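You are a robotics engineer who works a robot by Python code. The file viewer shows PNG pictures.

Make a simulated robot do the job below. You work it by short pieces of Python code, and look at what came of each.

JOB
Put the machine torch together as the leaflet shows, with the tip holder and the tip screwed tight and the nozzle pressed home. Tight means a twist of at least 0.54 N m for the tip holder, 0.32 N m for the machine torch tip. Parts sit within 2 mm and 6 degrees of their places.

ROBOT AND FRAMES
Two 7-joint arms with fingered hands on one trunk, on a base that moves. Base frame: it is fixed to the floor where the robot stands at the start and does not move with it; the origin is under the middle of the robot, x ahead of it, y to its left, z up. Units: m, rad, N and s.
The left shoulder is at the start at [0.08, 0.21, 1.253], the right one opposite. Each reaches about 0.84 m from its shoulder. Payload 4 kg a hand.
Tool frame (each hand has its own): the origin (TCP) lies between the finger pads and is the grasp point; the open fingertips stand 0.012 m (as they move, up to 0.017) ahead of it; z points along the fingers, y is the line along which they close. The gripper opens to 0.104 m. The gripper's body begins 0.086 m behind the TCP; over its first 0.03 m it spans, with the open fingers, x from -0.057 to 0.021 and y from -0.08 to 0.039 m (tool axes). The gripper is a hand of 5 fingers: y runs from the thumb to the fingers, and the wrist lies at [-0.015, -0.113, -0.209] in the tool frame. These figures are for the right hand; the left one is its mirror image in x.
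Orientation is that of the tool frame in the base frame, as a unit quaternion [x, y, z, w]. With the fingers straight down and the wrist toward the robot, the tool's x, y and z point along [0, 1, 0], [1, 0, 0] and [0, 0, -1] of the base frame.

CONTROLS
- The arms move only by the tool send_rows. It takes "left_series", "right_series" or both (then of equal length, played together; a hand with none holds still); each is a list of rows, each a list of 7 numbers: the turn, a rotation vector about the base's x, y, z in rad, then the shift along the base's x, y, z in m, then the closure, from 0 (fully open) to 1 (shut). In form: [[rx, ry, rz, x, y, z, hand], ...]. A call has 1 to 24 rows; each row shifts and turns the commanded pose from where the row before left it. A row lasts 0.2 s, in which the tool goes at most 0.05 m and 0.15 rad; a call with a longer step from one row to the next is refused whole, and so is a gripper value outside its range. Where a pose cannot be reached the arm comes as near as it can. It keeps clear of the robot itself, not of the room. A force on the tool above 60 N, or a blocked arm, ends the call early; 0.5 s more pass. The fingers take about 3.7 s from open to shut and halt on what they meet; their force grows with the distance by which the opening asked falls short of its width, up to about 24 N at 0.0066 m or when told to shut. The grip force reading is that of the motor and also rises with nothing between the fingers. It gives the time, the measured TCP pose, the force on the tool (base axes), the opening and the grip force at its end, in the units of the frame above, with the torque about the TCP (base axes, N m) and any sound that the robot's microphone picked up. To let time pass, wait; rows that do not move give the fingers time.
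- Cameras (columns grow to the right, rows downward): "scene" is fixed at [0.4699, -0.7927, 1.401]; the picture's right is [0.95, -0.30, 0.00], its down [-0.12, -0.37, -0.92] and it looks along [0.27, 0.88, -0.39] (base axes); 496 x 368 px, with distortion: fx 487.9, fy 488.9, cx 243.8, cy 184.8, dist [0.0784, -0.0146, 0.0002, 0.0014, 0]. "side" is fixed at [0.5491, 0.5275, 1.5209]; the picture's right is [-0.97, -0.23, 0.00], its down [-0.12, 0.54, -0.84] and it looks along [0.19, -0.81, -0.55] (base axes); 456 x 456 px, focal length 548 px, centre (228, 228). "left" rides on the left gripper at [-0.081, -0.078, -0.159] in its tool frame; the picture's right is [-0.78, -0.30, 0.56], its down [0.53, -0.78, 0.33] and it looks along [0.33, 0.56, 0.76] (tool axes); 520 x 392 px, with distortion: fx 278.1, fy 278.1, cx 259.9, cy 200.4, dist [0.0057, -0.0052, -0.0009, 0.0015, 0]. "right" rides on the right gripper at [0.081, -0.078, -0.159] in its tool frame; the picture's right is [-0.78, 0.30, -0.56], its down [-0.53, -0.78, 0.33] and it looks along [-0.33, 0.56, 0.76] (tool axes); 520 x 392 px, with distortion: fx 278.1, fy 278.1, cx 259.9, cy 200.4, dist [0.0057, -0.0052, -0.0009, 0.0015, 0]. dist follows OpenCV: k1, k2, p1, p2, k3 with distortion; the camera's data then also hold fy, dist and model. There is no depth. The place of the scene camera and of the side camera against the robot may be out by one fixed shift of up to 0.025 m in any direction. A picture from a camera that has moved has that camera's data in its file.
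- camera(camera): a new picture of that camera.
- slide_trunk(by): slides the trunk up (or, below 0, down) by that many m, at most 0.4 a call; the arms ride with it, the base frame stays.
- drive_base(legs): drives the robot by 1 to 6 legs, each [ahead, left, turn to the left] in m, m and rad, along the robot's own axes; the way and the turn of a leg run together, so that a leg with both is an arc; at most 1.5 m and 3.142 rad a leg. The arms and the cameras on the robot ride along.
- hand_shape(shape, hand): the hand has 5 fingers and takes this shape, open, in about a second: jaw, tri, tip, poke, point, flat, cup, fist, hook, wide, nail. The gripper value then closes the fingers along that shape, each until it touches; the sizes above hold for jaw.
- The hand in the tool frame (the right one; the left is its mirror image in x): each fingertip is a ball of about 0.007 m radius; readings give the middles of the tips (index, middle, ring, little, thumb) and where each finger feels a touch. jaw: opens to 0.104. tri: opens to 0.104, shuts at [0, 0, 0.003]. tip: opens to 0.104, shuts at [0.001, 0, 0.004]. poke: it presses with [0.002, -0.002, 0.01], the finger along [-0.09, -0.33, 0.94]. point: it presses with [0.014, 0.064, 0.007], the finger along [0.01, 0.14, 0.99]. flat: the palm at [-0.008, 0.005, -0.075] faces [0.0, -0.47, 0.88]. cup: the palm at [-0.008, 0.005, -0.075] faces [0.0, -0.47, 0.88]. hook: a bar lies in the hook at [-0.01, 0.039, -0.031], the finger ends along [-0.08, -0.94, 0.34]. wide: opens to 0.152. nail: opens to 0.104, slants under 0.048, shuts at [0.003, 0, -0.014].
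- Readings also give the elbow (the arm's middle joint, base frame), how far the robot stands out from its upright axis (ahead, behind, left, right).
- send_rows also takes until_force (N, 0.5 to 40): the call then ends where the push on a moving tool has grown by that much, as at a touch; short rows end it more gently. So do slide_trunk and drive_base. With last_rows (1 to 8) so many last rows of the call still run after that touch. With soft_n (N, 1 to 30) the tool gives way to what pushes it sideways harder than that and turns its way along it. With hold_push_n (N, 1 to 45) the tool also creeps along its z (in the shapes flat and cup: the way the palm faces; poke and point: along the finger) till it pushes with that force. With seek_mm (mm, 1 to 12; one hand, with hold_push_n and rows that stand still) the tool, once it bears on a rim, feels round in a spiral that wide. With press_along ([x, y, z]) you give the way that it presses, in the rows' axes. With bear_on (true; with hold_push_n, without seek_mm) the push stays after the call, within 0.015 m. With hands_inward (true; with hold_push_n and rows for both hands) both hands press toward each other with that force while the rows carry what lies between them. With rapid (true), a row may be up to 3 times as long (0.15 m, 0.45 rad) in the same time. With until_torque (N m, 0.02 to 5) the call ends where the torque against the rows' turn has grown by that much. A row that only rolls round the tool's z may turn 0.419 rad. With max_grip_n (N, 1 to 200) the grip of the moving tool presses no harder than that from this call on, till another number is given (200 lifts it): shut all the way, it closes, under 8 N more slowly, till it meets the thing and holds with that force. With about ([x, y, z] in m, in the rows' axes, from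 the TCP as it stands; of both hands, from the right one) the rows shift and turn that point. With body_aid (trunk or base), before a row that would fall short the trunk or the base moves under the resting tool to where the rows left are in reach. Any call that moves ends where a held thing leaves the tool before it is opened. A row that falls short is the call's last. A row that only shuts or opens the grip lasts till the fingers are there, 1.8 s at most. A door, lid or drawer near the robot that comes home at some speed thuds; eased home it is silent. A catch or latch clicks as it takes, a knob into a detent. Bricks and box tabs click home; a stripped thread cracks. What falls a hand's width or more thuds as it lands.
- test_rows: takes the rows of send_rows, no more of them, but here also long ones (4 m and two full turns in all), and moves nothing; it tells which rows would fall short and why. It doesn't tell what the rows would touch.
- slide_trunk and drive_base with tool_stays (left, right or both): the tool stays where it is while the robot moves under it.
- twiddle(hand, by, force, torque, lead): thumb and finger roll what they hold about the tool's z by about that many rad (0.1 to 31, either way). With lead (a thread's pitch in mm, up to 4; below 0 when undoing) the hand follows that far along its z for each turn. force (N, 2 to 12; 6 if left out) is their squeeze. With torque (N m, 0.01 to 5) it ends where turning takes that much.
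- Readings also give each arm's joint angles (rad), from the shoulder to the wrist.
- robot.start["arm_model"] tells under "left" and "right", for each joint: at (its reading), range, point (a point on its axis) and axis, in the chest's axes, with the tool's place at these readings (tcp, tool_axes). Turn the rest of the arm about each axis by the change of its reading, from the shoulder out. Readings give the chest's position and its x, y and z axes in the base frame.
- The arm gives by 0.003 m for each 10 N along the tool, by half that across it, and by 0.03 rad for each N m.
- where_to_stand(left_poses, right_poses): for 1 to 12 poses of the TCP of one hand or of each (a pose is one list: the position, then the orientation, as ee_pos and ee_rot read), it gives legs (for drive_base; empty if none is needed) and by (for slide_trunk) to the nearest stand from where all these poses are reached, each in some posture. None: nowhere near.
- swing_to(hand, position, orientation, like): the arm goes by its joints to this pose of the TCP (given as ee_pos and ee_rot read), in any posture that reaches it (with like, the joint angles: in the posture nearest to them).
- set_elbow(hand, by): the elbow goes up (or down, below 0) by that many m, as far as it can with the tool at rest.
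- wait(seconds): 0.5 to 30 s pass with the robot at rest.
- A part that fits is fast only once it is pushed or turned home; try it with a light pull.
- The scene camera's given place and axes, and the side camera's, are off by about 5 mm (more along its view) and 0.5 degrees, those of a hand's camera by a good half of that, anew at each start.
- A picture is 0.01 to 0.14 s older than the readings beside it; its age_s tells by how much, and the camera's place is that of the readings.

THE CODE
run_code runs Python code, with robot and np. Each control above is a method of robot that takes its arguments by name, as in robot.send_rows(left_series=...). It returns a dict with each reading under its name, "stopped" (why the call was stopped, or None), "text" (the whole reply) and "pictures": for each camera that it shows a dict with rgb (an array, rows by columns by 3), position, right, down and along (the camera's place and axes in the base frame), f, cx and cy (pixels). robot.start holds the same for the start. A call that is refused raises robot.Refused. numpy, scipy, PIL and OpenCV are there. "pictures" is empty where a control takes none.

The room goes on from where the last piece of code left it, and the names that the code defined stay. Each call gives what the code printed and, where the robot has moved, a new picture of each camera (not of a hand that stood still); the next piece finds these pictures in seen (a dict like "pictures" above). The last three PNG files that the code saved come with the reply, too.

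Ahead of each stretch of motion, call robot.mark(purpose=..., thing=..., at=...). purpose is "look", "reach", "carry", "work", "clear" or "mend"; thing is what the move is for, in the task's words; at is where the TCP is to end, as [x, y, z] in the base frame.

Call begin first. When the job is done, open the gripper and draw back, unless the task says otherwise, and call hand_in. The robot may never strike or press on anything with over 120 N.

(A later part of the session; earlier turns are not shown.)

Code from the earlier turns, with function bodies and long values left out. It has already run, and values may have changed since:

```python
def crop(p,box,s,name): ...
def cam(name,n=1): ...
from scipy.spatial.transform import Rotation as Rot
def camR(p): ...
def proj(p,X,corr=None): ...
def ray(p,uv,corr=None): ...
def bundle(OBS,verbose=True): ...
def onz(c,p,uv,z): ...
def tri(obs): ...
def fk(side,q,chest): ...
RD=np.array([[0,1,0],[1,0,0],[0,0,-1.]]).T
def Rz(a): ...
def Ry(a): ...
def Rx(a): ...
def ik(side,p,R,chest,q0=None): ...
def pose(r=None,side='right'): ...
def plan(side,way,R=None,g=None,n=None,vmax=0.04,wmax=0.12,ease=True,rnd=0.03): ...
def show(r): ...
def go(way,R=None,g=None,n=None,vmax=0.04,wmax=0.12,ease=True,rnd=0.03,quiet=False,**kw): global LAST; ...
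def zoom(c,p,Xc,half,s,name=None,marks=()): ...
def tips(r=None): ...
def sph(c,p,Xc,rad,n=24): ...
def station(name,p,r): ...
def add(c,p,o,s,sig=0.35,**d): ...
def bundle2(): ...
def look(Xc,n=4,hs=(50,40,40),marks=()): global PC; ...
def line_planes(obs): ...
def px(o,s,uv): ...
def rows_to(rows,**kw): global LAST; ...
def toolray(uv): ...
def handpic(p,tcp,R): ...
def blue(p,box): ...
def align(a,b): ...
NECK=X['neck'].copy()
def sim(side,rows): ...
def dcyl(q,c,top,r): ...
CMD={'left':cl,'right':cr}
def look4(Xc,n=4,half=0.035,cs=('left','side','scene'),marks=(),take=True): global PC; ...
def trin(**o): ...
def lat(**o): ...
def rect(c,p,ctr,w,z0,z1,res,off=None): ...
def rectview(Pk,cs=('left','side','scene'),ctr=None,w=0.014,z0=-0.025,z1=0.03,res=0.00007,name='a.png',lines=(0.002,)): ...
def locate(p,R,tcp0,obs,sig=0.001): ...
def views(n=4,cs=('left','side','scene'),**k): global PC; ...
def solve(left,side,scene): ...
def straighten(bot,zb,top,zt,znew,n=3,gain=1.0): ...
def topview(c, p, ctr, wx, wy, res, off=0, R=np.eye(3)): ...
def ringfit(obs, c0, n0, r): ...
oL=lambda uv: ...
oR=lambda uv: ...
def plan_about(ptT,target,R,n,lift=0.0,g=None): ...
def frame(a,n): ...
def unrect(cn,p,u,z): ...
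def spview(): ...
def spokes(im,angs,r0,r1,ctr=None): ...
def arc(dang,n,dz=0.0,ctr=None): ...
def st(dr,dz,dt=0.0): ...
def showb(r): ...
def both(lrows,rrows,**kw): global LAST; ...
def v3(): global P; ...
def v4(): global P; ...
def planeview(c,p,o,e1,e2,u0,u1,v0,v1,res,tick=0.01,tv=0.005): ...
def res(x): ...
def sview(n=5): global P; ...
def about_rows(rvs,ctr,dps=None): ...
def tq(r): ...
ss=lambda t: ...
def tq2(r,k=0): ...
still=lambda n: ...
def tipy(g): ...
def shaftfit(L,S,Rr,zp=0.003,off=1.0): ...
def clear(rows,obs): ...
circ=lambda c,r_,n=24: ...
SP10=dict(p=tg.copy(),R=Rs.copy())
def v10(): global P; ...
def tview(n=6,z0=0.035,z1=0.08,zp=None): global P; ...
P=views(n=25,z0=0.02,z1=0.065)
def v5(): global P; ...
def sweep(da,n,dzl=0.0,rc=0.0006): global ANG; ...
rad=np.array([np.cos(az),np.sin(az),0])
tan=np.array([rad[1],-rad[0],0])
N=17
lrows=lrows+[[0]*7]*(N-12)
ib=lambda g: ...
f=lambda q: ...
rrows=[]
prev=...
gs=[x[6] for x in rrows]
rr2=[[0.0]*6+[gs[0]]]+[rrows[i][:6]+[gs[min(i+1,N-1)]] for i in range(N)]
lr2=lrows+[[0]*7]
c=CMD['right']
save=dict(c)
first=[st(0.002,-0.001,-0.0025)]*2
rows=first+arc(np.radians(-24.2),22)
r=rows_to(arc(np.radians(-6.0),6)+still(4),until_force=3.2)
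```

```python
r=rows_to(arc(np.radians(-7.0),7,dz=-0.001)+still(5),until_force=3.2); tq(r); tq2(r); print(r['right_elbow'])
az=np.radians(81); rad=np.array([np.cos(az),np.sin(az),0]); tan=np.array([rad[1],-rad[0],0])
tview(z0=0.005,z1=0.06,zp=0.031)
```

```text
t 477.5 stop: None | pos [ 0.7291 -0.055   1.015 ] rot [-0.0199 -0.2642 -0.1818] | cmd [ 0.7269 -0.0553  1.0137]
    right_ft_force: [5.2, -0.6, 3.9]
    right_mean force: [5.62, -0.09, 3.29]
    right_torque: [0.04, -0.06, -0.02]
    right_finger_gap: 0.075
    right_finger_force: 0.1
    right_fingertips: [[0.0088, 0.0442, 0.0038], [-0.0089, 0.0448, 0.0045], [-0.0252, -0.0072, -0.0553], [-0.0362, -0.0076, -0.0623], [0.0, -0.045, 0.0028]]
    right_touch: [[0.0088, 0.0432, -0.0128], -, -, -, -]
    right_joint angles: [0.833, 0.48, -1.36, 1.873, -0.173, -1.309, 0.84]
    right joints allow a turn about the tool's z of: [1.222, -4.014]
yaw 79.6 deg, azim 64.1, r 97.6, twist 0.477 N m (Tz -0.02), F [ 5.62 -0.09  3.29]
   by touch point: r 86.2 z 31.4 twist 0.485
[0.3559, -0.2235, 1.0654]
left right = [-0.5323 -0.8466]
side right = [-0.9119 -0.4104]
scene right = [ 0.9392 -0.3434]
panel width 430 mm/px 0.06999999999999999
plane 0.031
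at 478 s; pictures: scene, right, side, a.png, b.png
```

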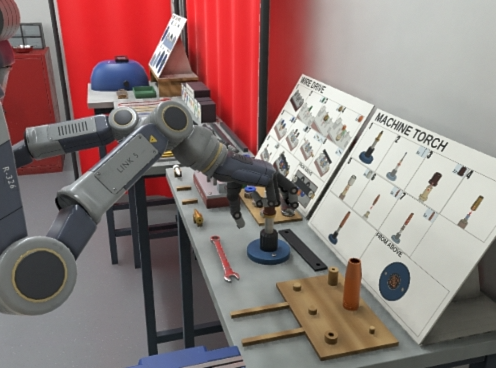

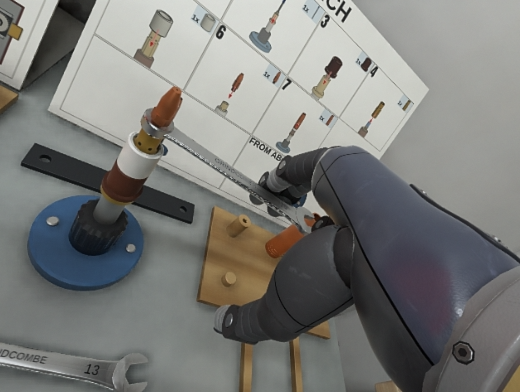

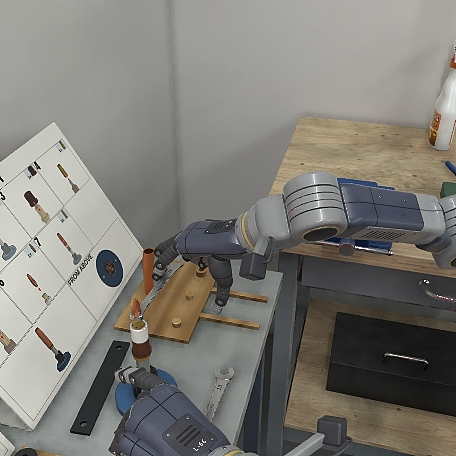

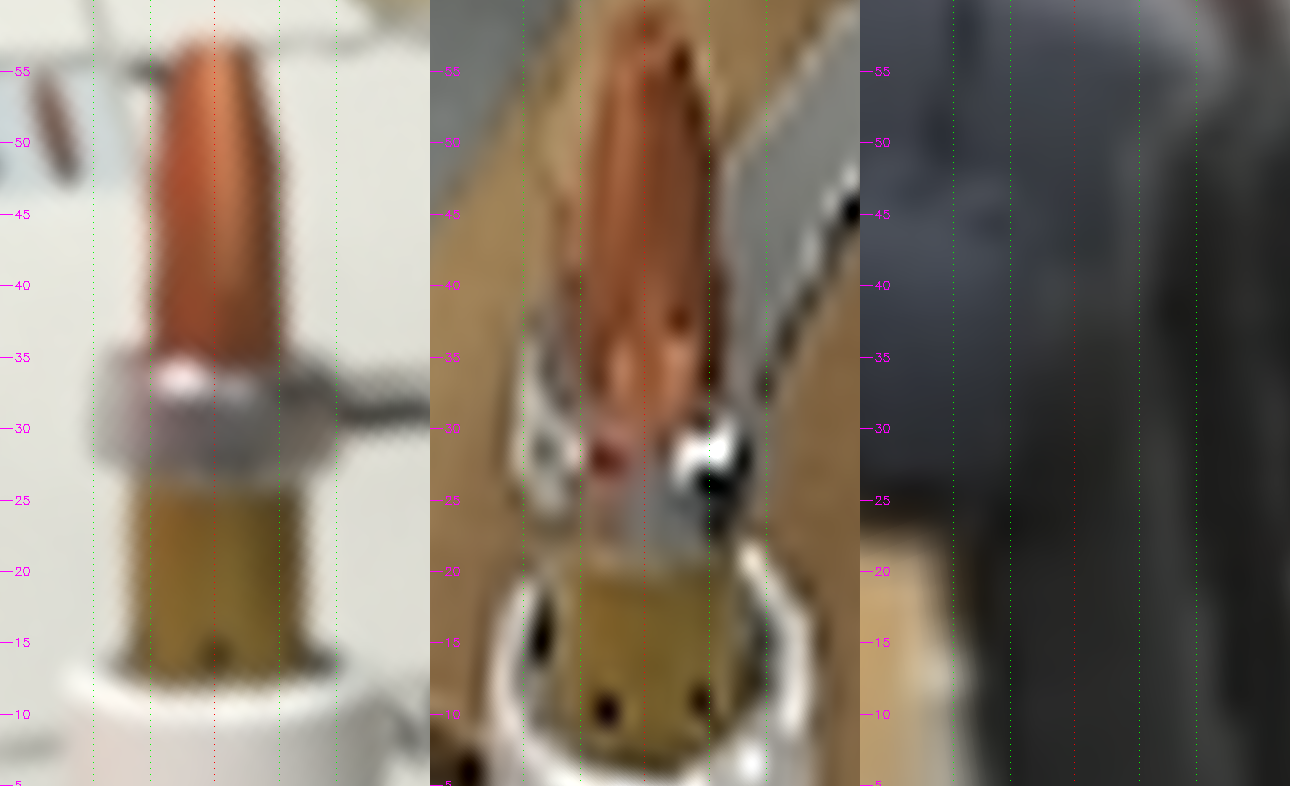

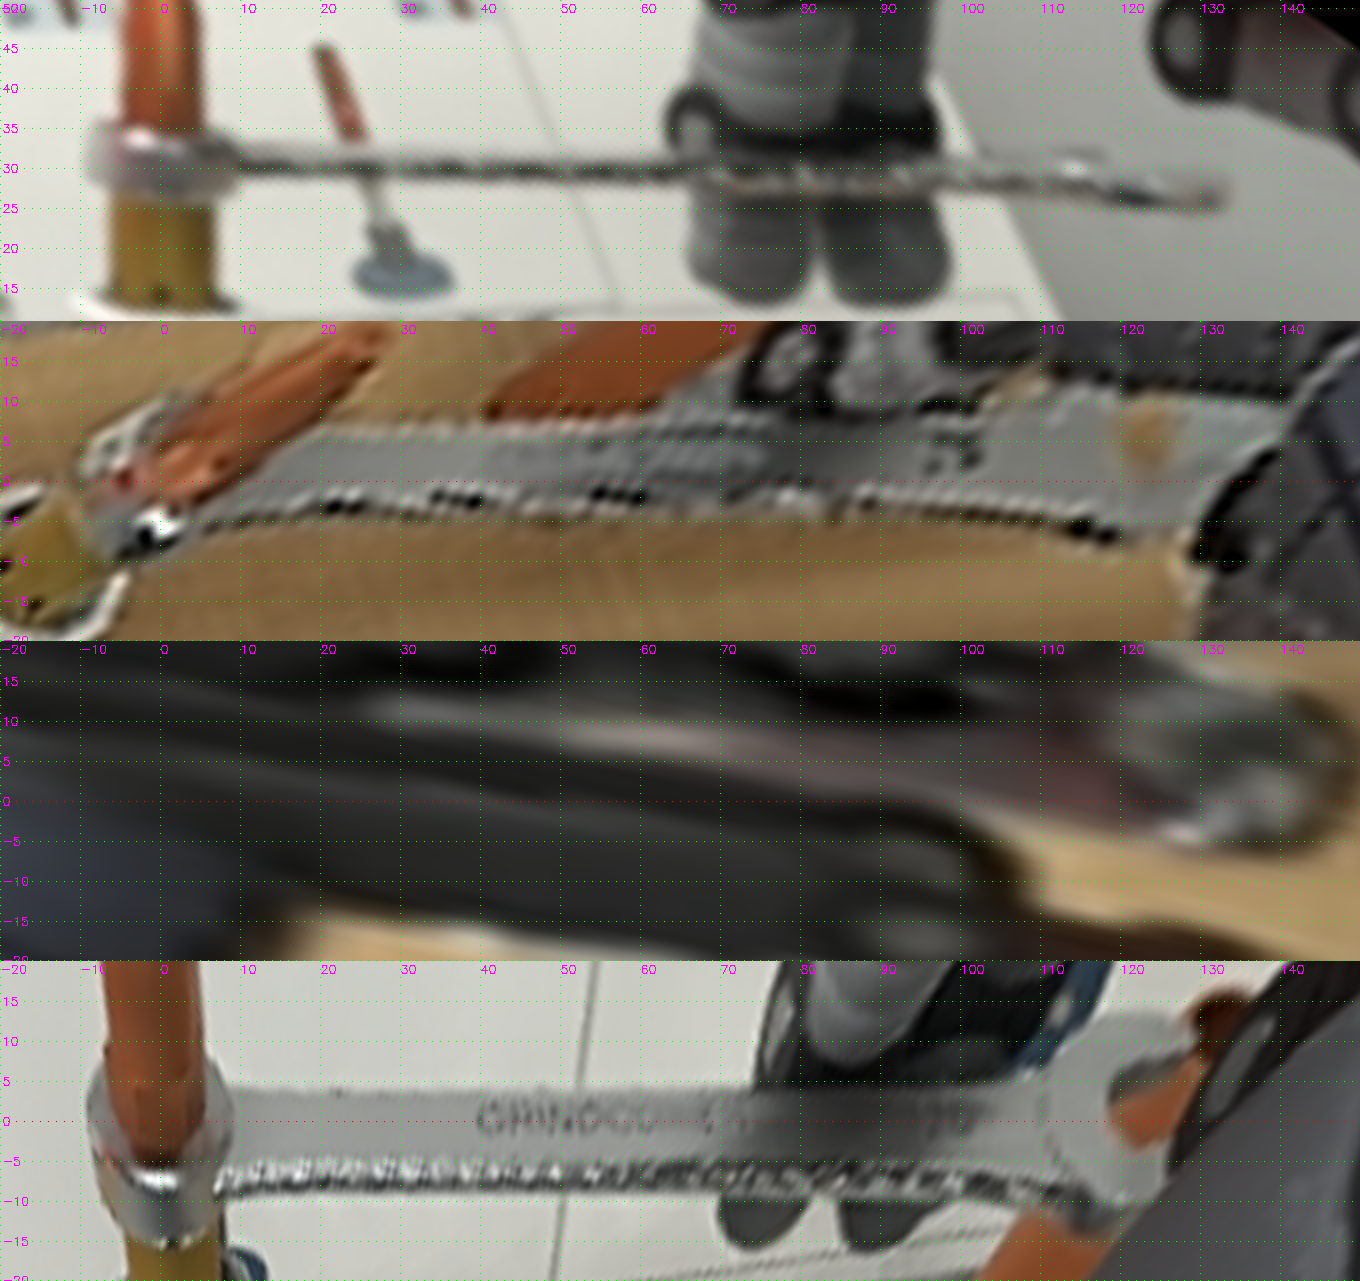

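```python
az=np.radians(87.0); rad=np.array([np.cos(az),np.sin(az),0]); tan=np.array([rad[1],-rad[0],0])
Rg=Rot.from_rotvec(np.radians(3.0)*tan).as_matrix()@Rz(az-np.pi/2-0.02)@RD
tg=NECK-0.065*rad+[0,0,0.0300]
c=CMD['right']; b0=c['p']+c['R']@np.array([0,tipy(c['g']),0.003]); g1=0.73; b1=tg+Rg@np.array([0,tipy(g1),0.003])
n=11; rv=Rot.from_matrix(Rg@c['R'].T).as_rotvec(); rows=[]; prev=c['p']; up=0
f=lambda q:np.round(1000*np.array([-(q-NECK)@rad,(q-NECK)@tan,(q-NECK)[2]]),1)
print(f(b0),f(b1))
for i in range(1,n+1):
    t=i/n; u=ss(t); g=0.28+(g1-0.28)*max(0,(i-1)/(n-1)); Ri=Rot.from_rotvec(rv*u).as_matrix()@c['R']; d=b1-b0
    b=b0+(d@tan)*tan*ss(t/0.35)+(d-(d@tan)*tan)*ss((t-0.2)/0.8)
    p=b-Ri@np.array([0,tipy(g),0.003]); rows.append([float(v) for v in list(rv*(u-up))+list(p-prev)+[g]]); prev=p; up=u
t=robot.test_rows(right_series=rows)['text']; print(t[:60])
assert t.startswith('every')
robot.mark(purpose='reach',thing='10 mm spanner',at=[float(v) for v in tg])
r=rows_to(rows); print(r['right_elbow'])
tview(z0=0.005,z1=0.06,zp=0.026)
```

```text
[95.7  3.3 15.2] [65.2 20.  27. ]
every row is in reach
right fingertips at the last pose, as 
t 480.3 stop: None | pos [ 0.7691 -0.0316  1.0384] rot [ 0.0453 -0.0028 -0.0778] | cmd [ 0.7684 -0.0321  1.0373]
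    right_ft_force: [0.7, -0.4, 0.2]
    right_torque: [0.0, 0.01, -0.02]
    right_finger_gap: 0.0267
    right_finger_force: 0.0
    right_fingertips: [[0.0086, 0.0215, 0.0042], [-0.0086, 0.021, 0.0039], [-0.025, -0.0074, -0.0553], [-0.0362, -0.0076, -0.0623], [-0.0003, -0.02, 0.0025]]
    right_joint angles: [0.543, 0.817, -1.082, 1.62, 0.346, -1.454, 0.75]
    right joints allow a turn about the tool's z of: [1.047, -2.618]
[0.4534, -0.2375, 1.1241]
left right = [-0.5323 -0.8466]
side right = [-0.9119 -0.4104]
scene right = [ 0.9392 -0.3434]
panel width 430 mm/px 0.06999999999999999
plane 0.026
at 480 s; pictures: scene, right, side, a.png, b.png
```

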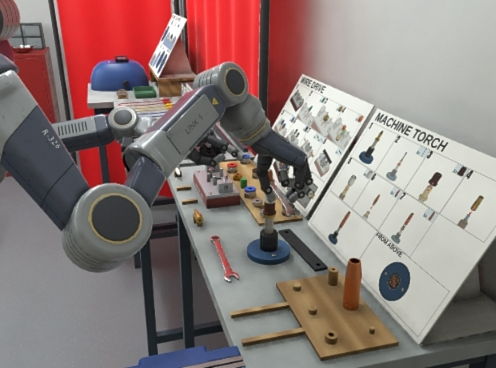

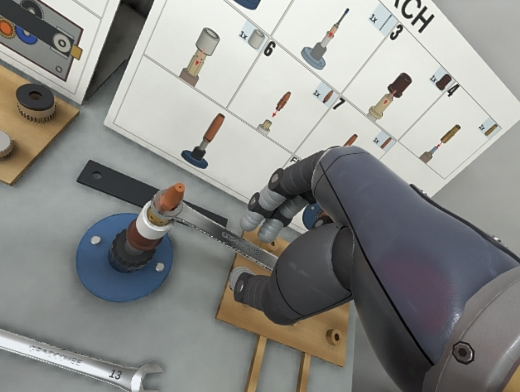

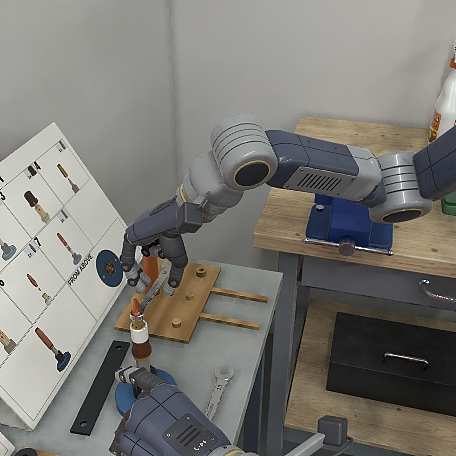

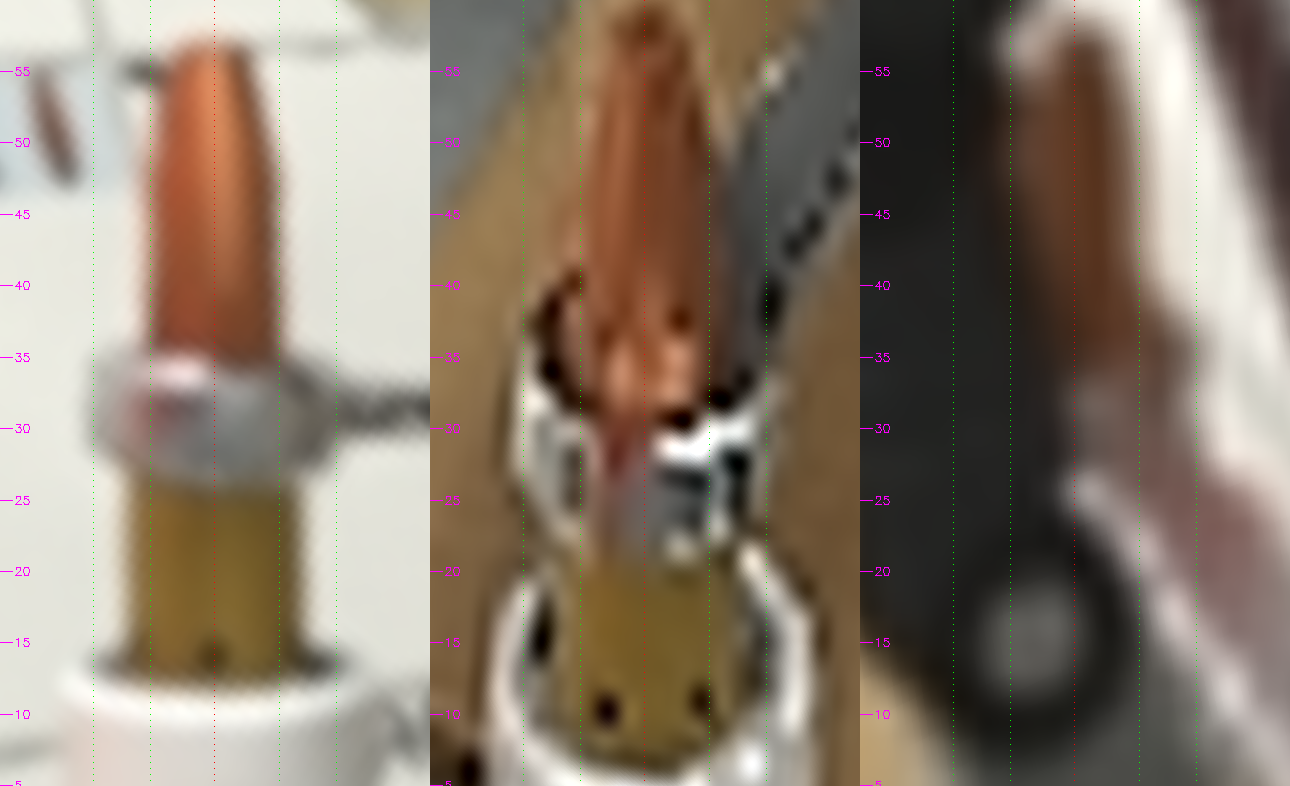

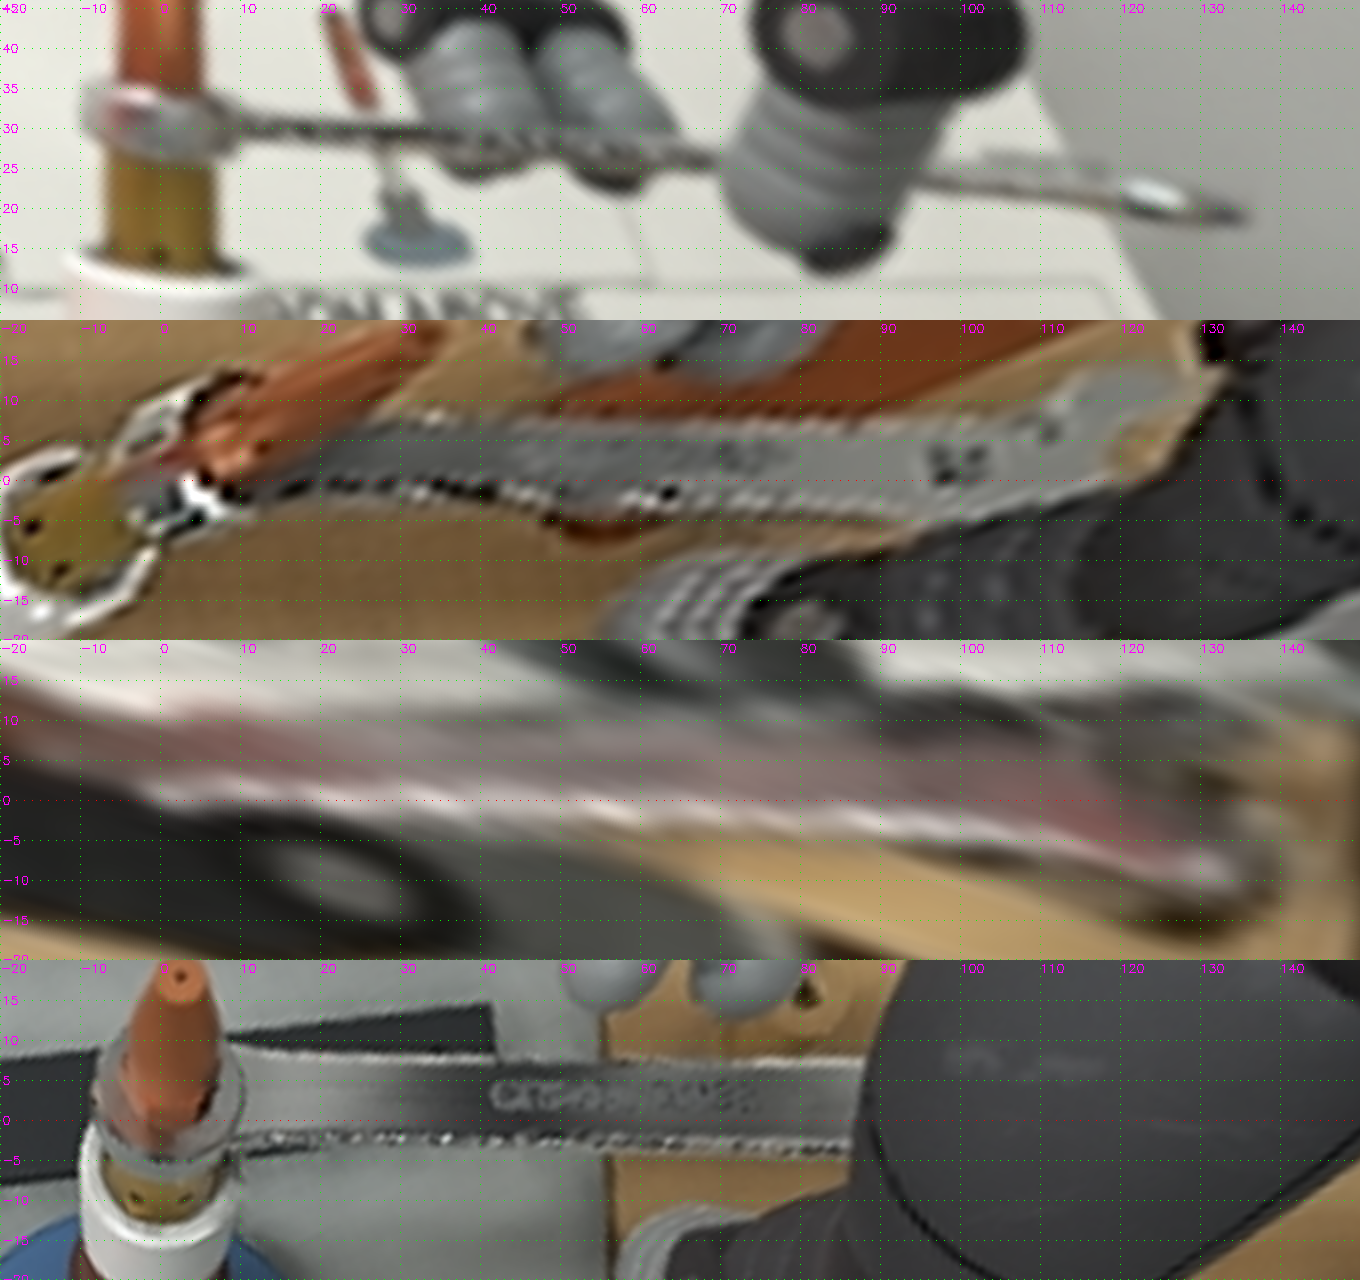

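```python
x=shaftfit([(20,30.1),(68,26.4),(100,23.7)],[(40,2.65),(85,1.25)],[(20,2.45),(75,1.7)],zp=0.026,off=0.4)
Lc=(P['left']['position']-NECK)*1000
def depth(azd,pts,sh):
    a=np.radians(azd); rd=np.array([np.cos(a),np.sin(a),0]); tn=np.array([rd[1],-rd[0],0]); out=[]
    for (u,z,r_,t_) in pts:
        q=-u*rd+[0,0,z]; w=-r_*rd+(t_+4*np.sign(t_))*tn
        k=np.linalg.norm((w-Lc)[:2])/np.linalg.norm((q-Lc)[:2]); out.append(Lc[2]+k*(z-Lc[2])-sh(r_))
    return np.round(out,1)
print('up  ',depth(105.83,[(35,32,69,20.4),(57,29,87,20.9),(120,17,78,-22.1)],lambda r_:44.9-0.1369*r_))
print('down',depth(106.6,[(39,59.7,56,10.3),(61,59.5,74.5,10.6),(90,56,65,-11.5)],lambda r_:64+0.011*r_))
print('down',depth(106.6,[(38,50.7,56,10.3),(60,50.7,74.5,10.6),(87,46.3,65,-11.5)],lambda r_:54.7+0.011*r_))
print('good',depth(86,[(57,8,68,12),(75,8.3,86,12),(91,-0.5,77,-12)],lambda r_:13.6))
print('now ',depth(87,[(39,23.2,56.4,21.5),(58,21.7,73.6,21),(84,11.8,65,-20)],lambda r_:1000*x[0]+x[2]*r_))
print(65*x[1])
```

```text
[ 0.0317  0.0226 -0.083 ] [ 1.2964 -4.7569] [ 0.04 -0.09  0.06 -0.39 -0.03  0.29  0.15]
up   [-9.8 -9.9 -9.2]
down [-6.3 -6.5 -6.8]
down [-6.7 -6.6 -6.6]
good [-10.   -9.5  -9.1]
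now  [-9.5 -9.2 -8.4]
1.4706666858748834
at 480 s; pictures: none, as the robot has not moved
```

```python
c=CMD['right']
Rg=Rz(0.02)@Rot.from_rotvec(np.radians(0.8)*tan).as_matrix()@c['R']
rows,_=plan('right',[c['p']+0.0008*tan+[0,0,0.001]],Rg,0.80,n=2)
az+=x[1]; rad=np.array([np.cos(az),np.sin(az),0]); tan=np.array([rad[1],-rad[0],0])
r=rows_to(rows+[[0]*6+[1.0]]*3,max_grip_n=7)
tview(z0=0.015,z1=0.07,zp=0.026)
```

```text
t 483.1 stop: None | pos [ 0.7691 -0.0321  1.038 ] rot [ 0.0608  0.0042 -0.0608] | cmd [ 0.7692 -0.0322  1.0383]
    right_ft_force: [0.1, 0.4, -0.5]
    right_mean force: [0.49, -0.05, 0.16]
    right_torque: [0.0, -0.02, -0.02]
    right_finger_gap: 0.0031
    right_finger_force: 7.1
    right_fingertips: [[0.0071, 0.0059, 0.0041], [-0.0089, 0.0015, 0.0015], [-0.0237, -0.0072, -0.064], [-0.0359, -0.0065, -0.0691], [0.0, -0.0089, 0.0017]]
    right_touch: [[0.0094, 0.0051, -0.0044], [-0.0071, 0.0018, -0.0043], -, -, [0.001, -0.0062, -0.0057]]
    right_joint angles: [0.552, 0.817, -1.072, 1.613, 0.375, -1.44, 0.726]
    right joints allow a turn about the tool's z of: [2.443, -2.618]
left right = [-0.5323 -0.8466]
side right = [-0.9119 -0.4104]
scene right = [ 0.9392 -0.3434]
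panel width 430 mm/px 0.06999999999999999
plane 0.026
at 483 s; pictures: scene, right, side, a.png, b.png
```

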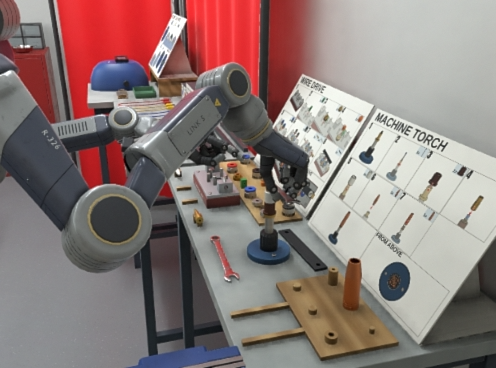

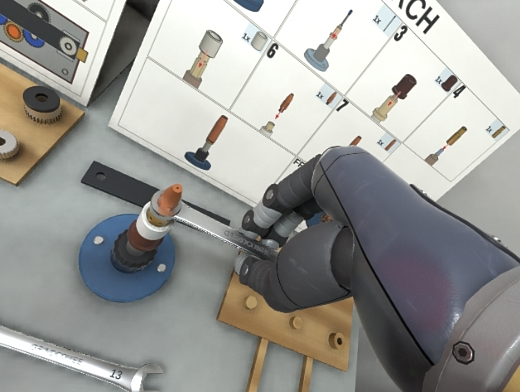

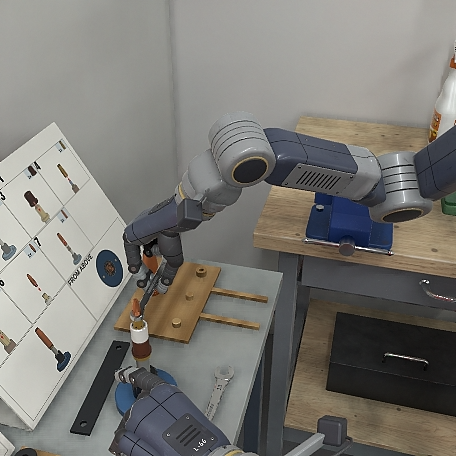

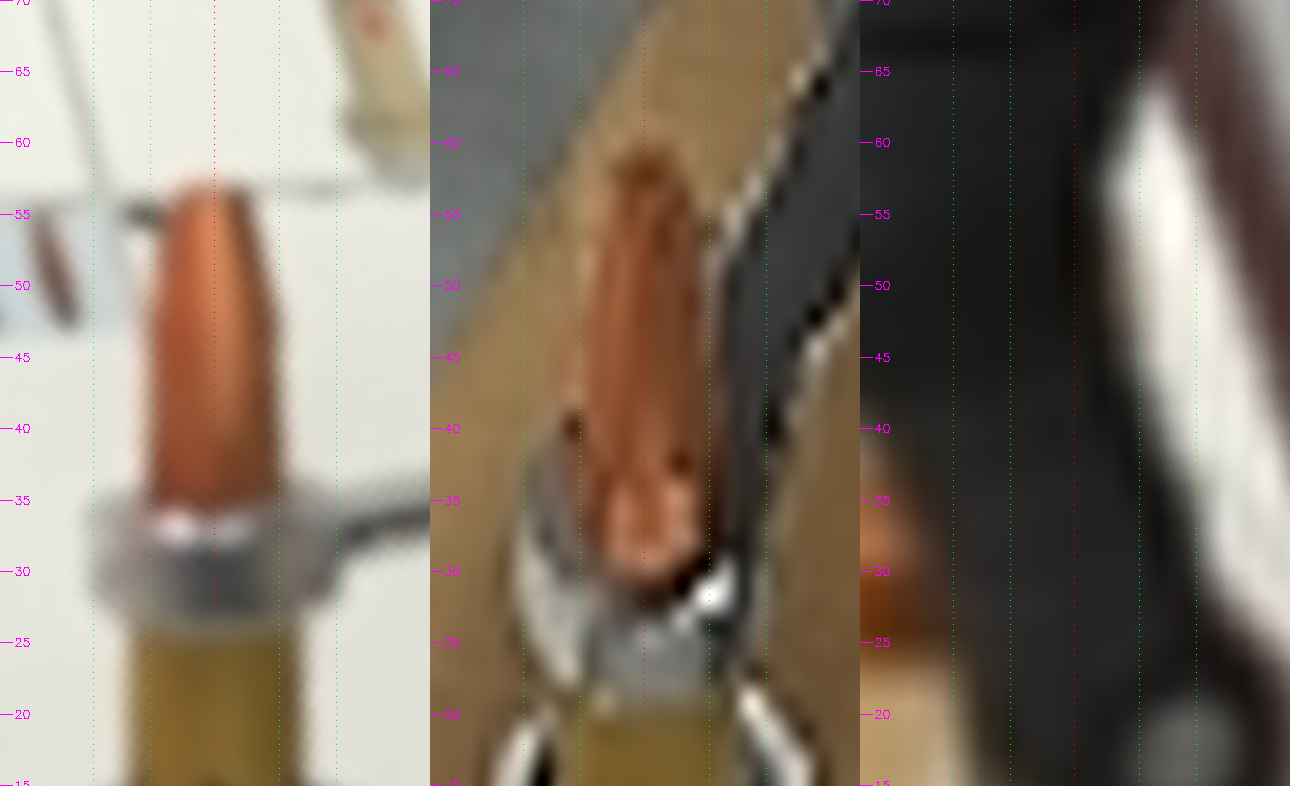

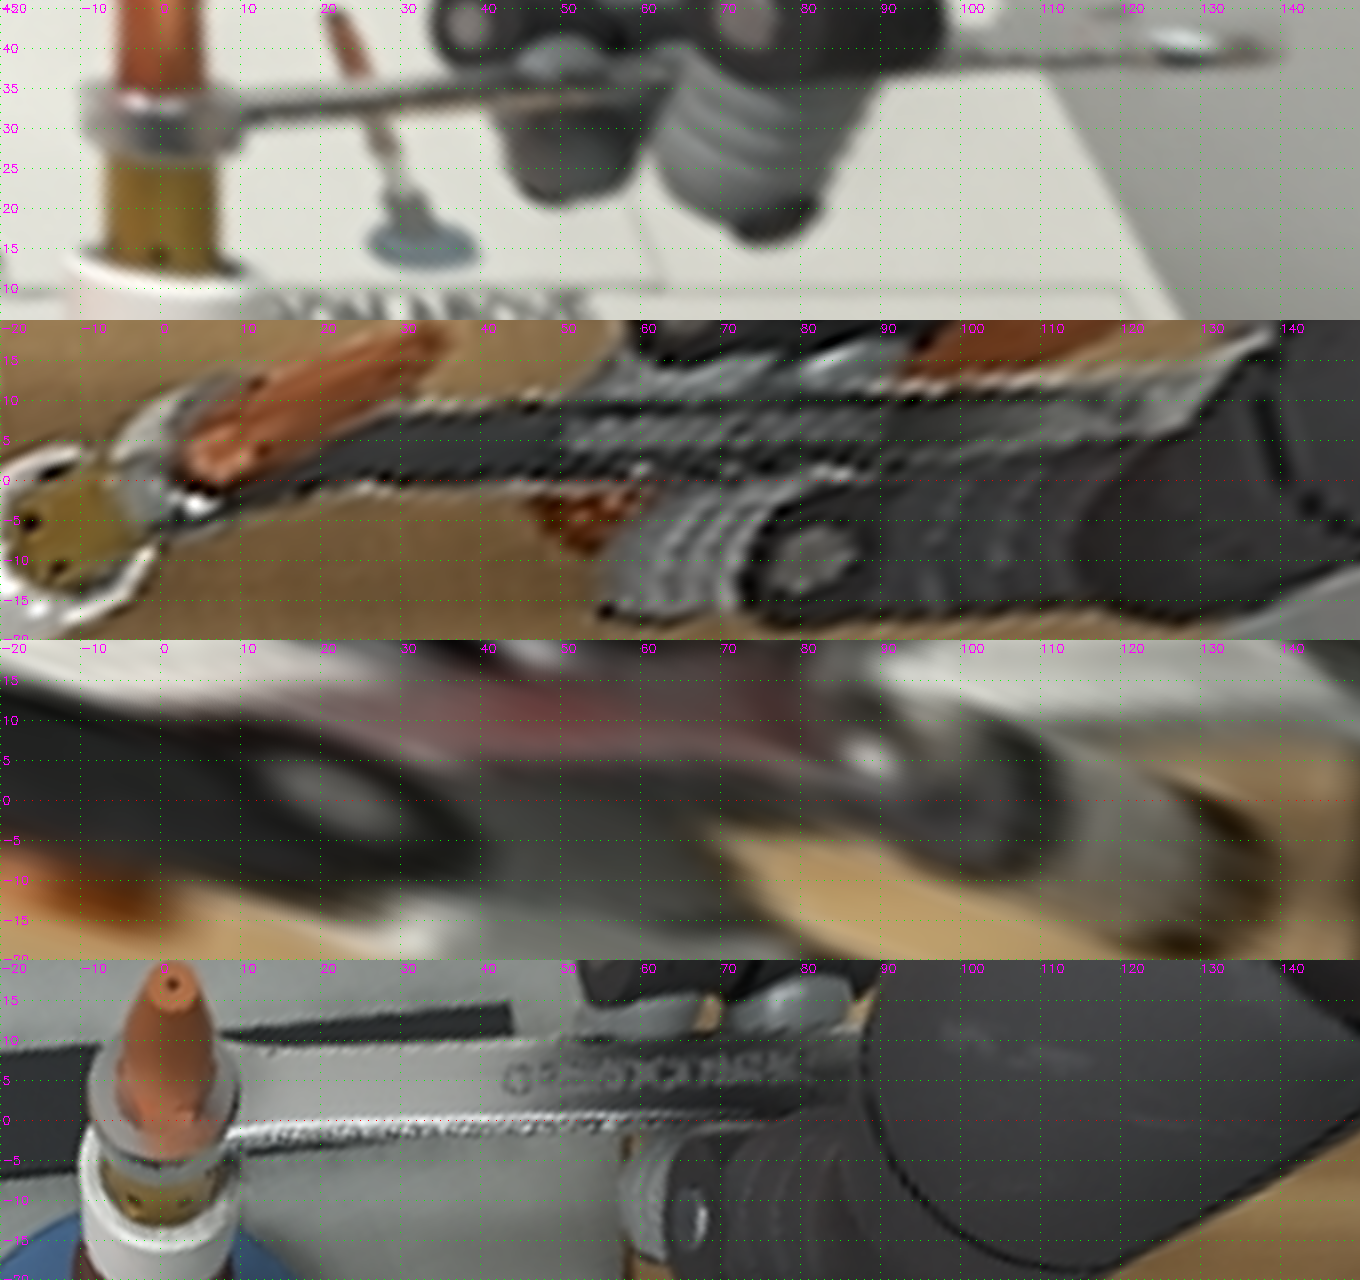

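```python
c=CMD['right']; sp=c['p']+c['R']@[0.001,0,-0.006]
rows=about_rows([np.radians(1.5)*tan]*3+[np.zeros(3)]*5,sp,[np.zeros(3)]*3+[[0,0,0.0015]]*5)
robot.mark(purpose='carry',thing='10 mm spanner',at=[float(v) for v in SP10['p']])
r=rows_to(rows,until_force=2.5)
tview(z0=0.015,z1=0.07,zp=0.043)
```

```text
t 485.0 stop: stopped in row 7 (right hand): the force on the tool changed by as much as was asked; the commanded pose now lies on the row's line, as far along as the tool got | pos [ 0.7691 -0.0315  1.0399] rot [ 0.1359  0.0028 -0.0595] | cmd [ 0.7691 -0.0315  1.0399]
    right_ft_force: [1.5, -1.1, 0.0]
    right_torque: [-0.01, 0.02, -0.02]
    right_finger_gap: 0.0
    right_finger_force: 6.5
    right_fingertips: [[0.0089, 0.006, 0.0039], [-0.0091, -0.0001, 0.0024], [-0.0251, -0.0054, -0.0651], [-0.0377, -0.0061, -0.0705], [0.0, -0.0089, 0.0017]]
    right_touch: [[0.0101, 0.0045, -0.0041], -, -, -, [-0.0003, -0.0059, -0.004]]
    right_joint angles: [0.585, 0.787, -1.044, 1.625, 0.419, -1.396, 0.703]
    right joints allow a turn about the tool's z of: [2.443, -2.618]
    stopped in row 7 (right hand): the force on the tool changed by as much as was asked; the commanded pose now lies on the row's line, as far along as the tool got
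left right = [-0.5323 -0.8466]
side right = [-0.9119 -0.4104]
scene right = [ 0.9392 -0.3434]
panel width 430 mm/px 0.06999999999999999
plane 0.043
at 485 s; pictures: scene, right, side, a.png, b.png
```

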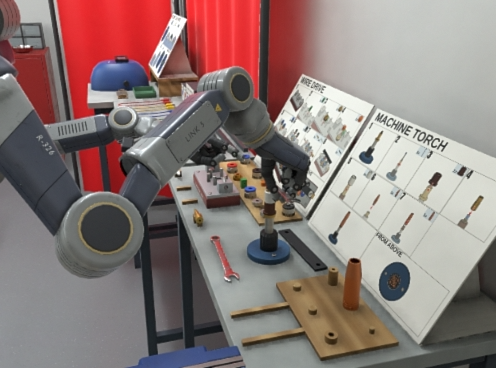

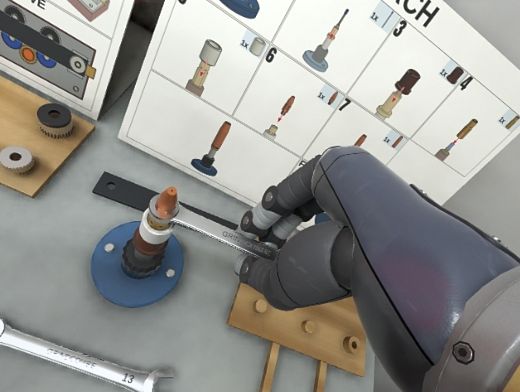

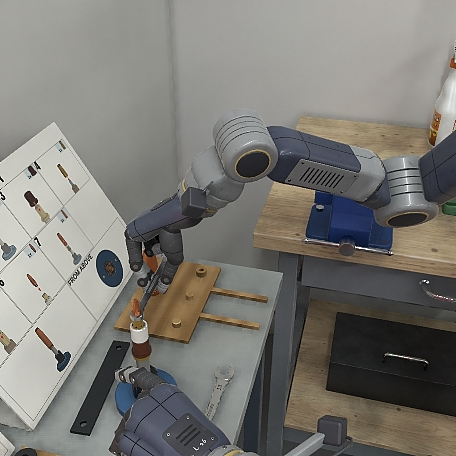

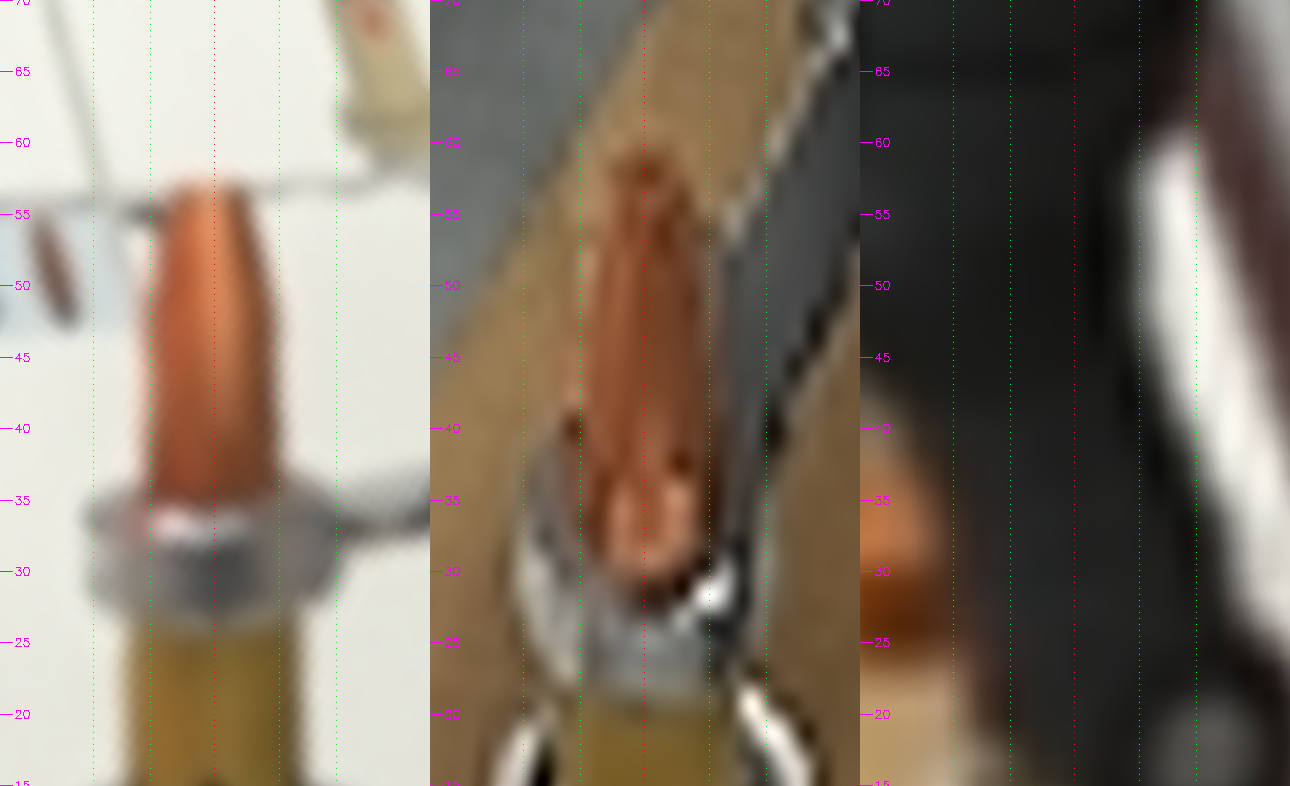

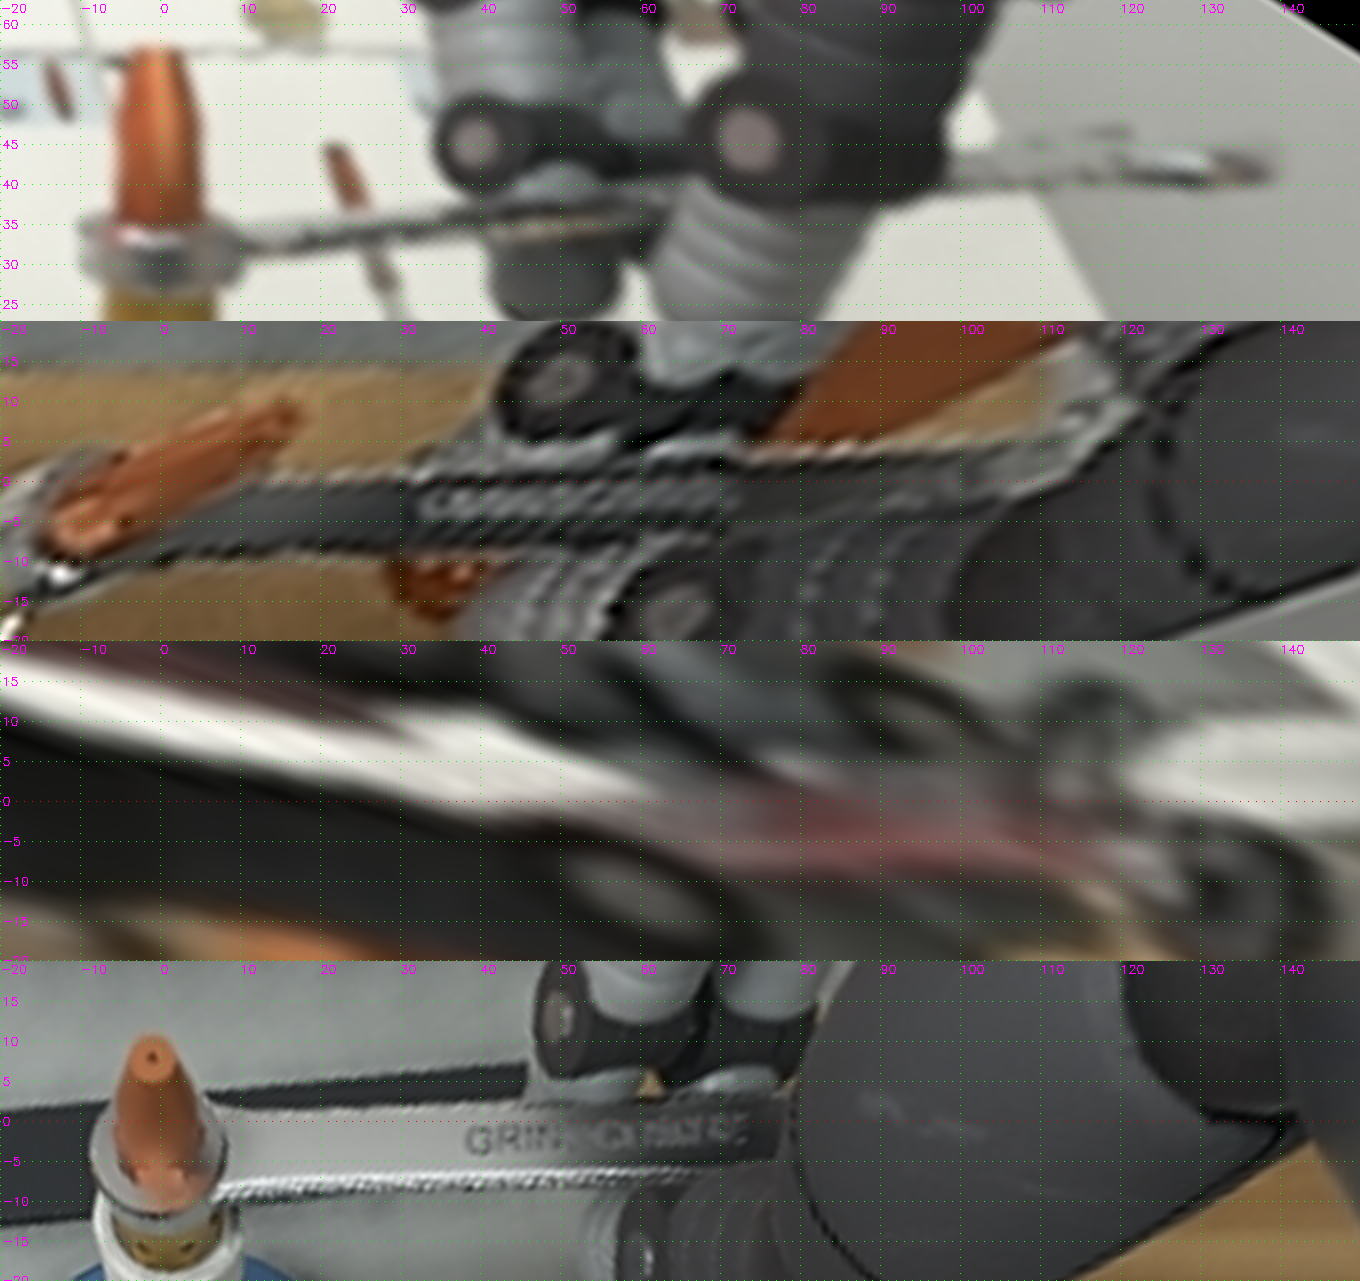

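```python
tgG=np.array([0.7692,-0.0322,1.0383+0.0018])
robot.mark(purpose='mend',thing='10 mm spanner',at=[float(v) for v in tgG])
rows,_=plan('right',[tgG],Rg,0.76,n=5)
r=rows_to(rows+[[0]*6+[0.76]])
tview(z0=0.015,z1=0.07,zp=0.026)
```

```text
t 486.6 stop: None | pos [ 0.7689 -0.0319  1.0396] rot [ 0.0708  0.0028 -0.051 ] | cmd [ 0.7692 -0.0322  1.0401]
    right_ft_force: [0.0, 1.1, 0.1]
    right_torque: [0.05, -0.02, 0.0]
    right_finger_gap: 0.0261
    right_finger_force: 0.0
    right_fingertips: [[0.009, 0.0204, 0.0032], [-0.0087, 0.0196, 0.0036], [-0.0253, -0.0066, -0.0574], [-0.0361, -0.0098, -0.063], [0.0001, -0.0194, 0.0027]]
    right_joint angles: [0.559, 0.81, -1.063, 1.62, 0.384, -1.429, 0.707]
    right joints allow a turn about the tool's z of: [2.443, -2.618]
left right = [-0.5323 -0.8466]
side right = [-0.9119 -0.4104]
scene right = [ 0.9392 -0.3434]
panel width 430 mm/px 0.06999999999999999
plane 0.026
at 487 s; pictures: scene, right, side, a.png, b.png
```

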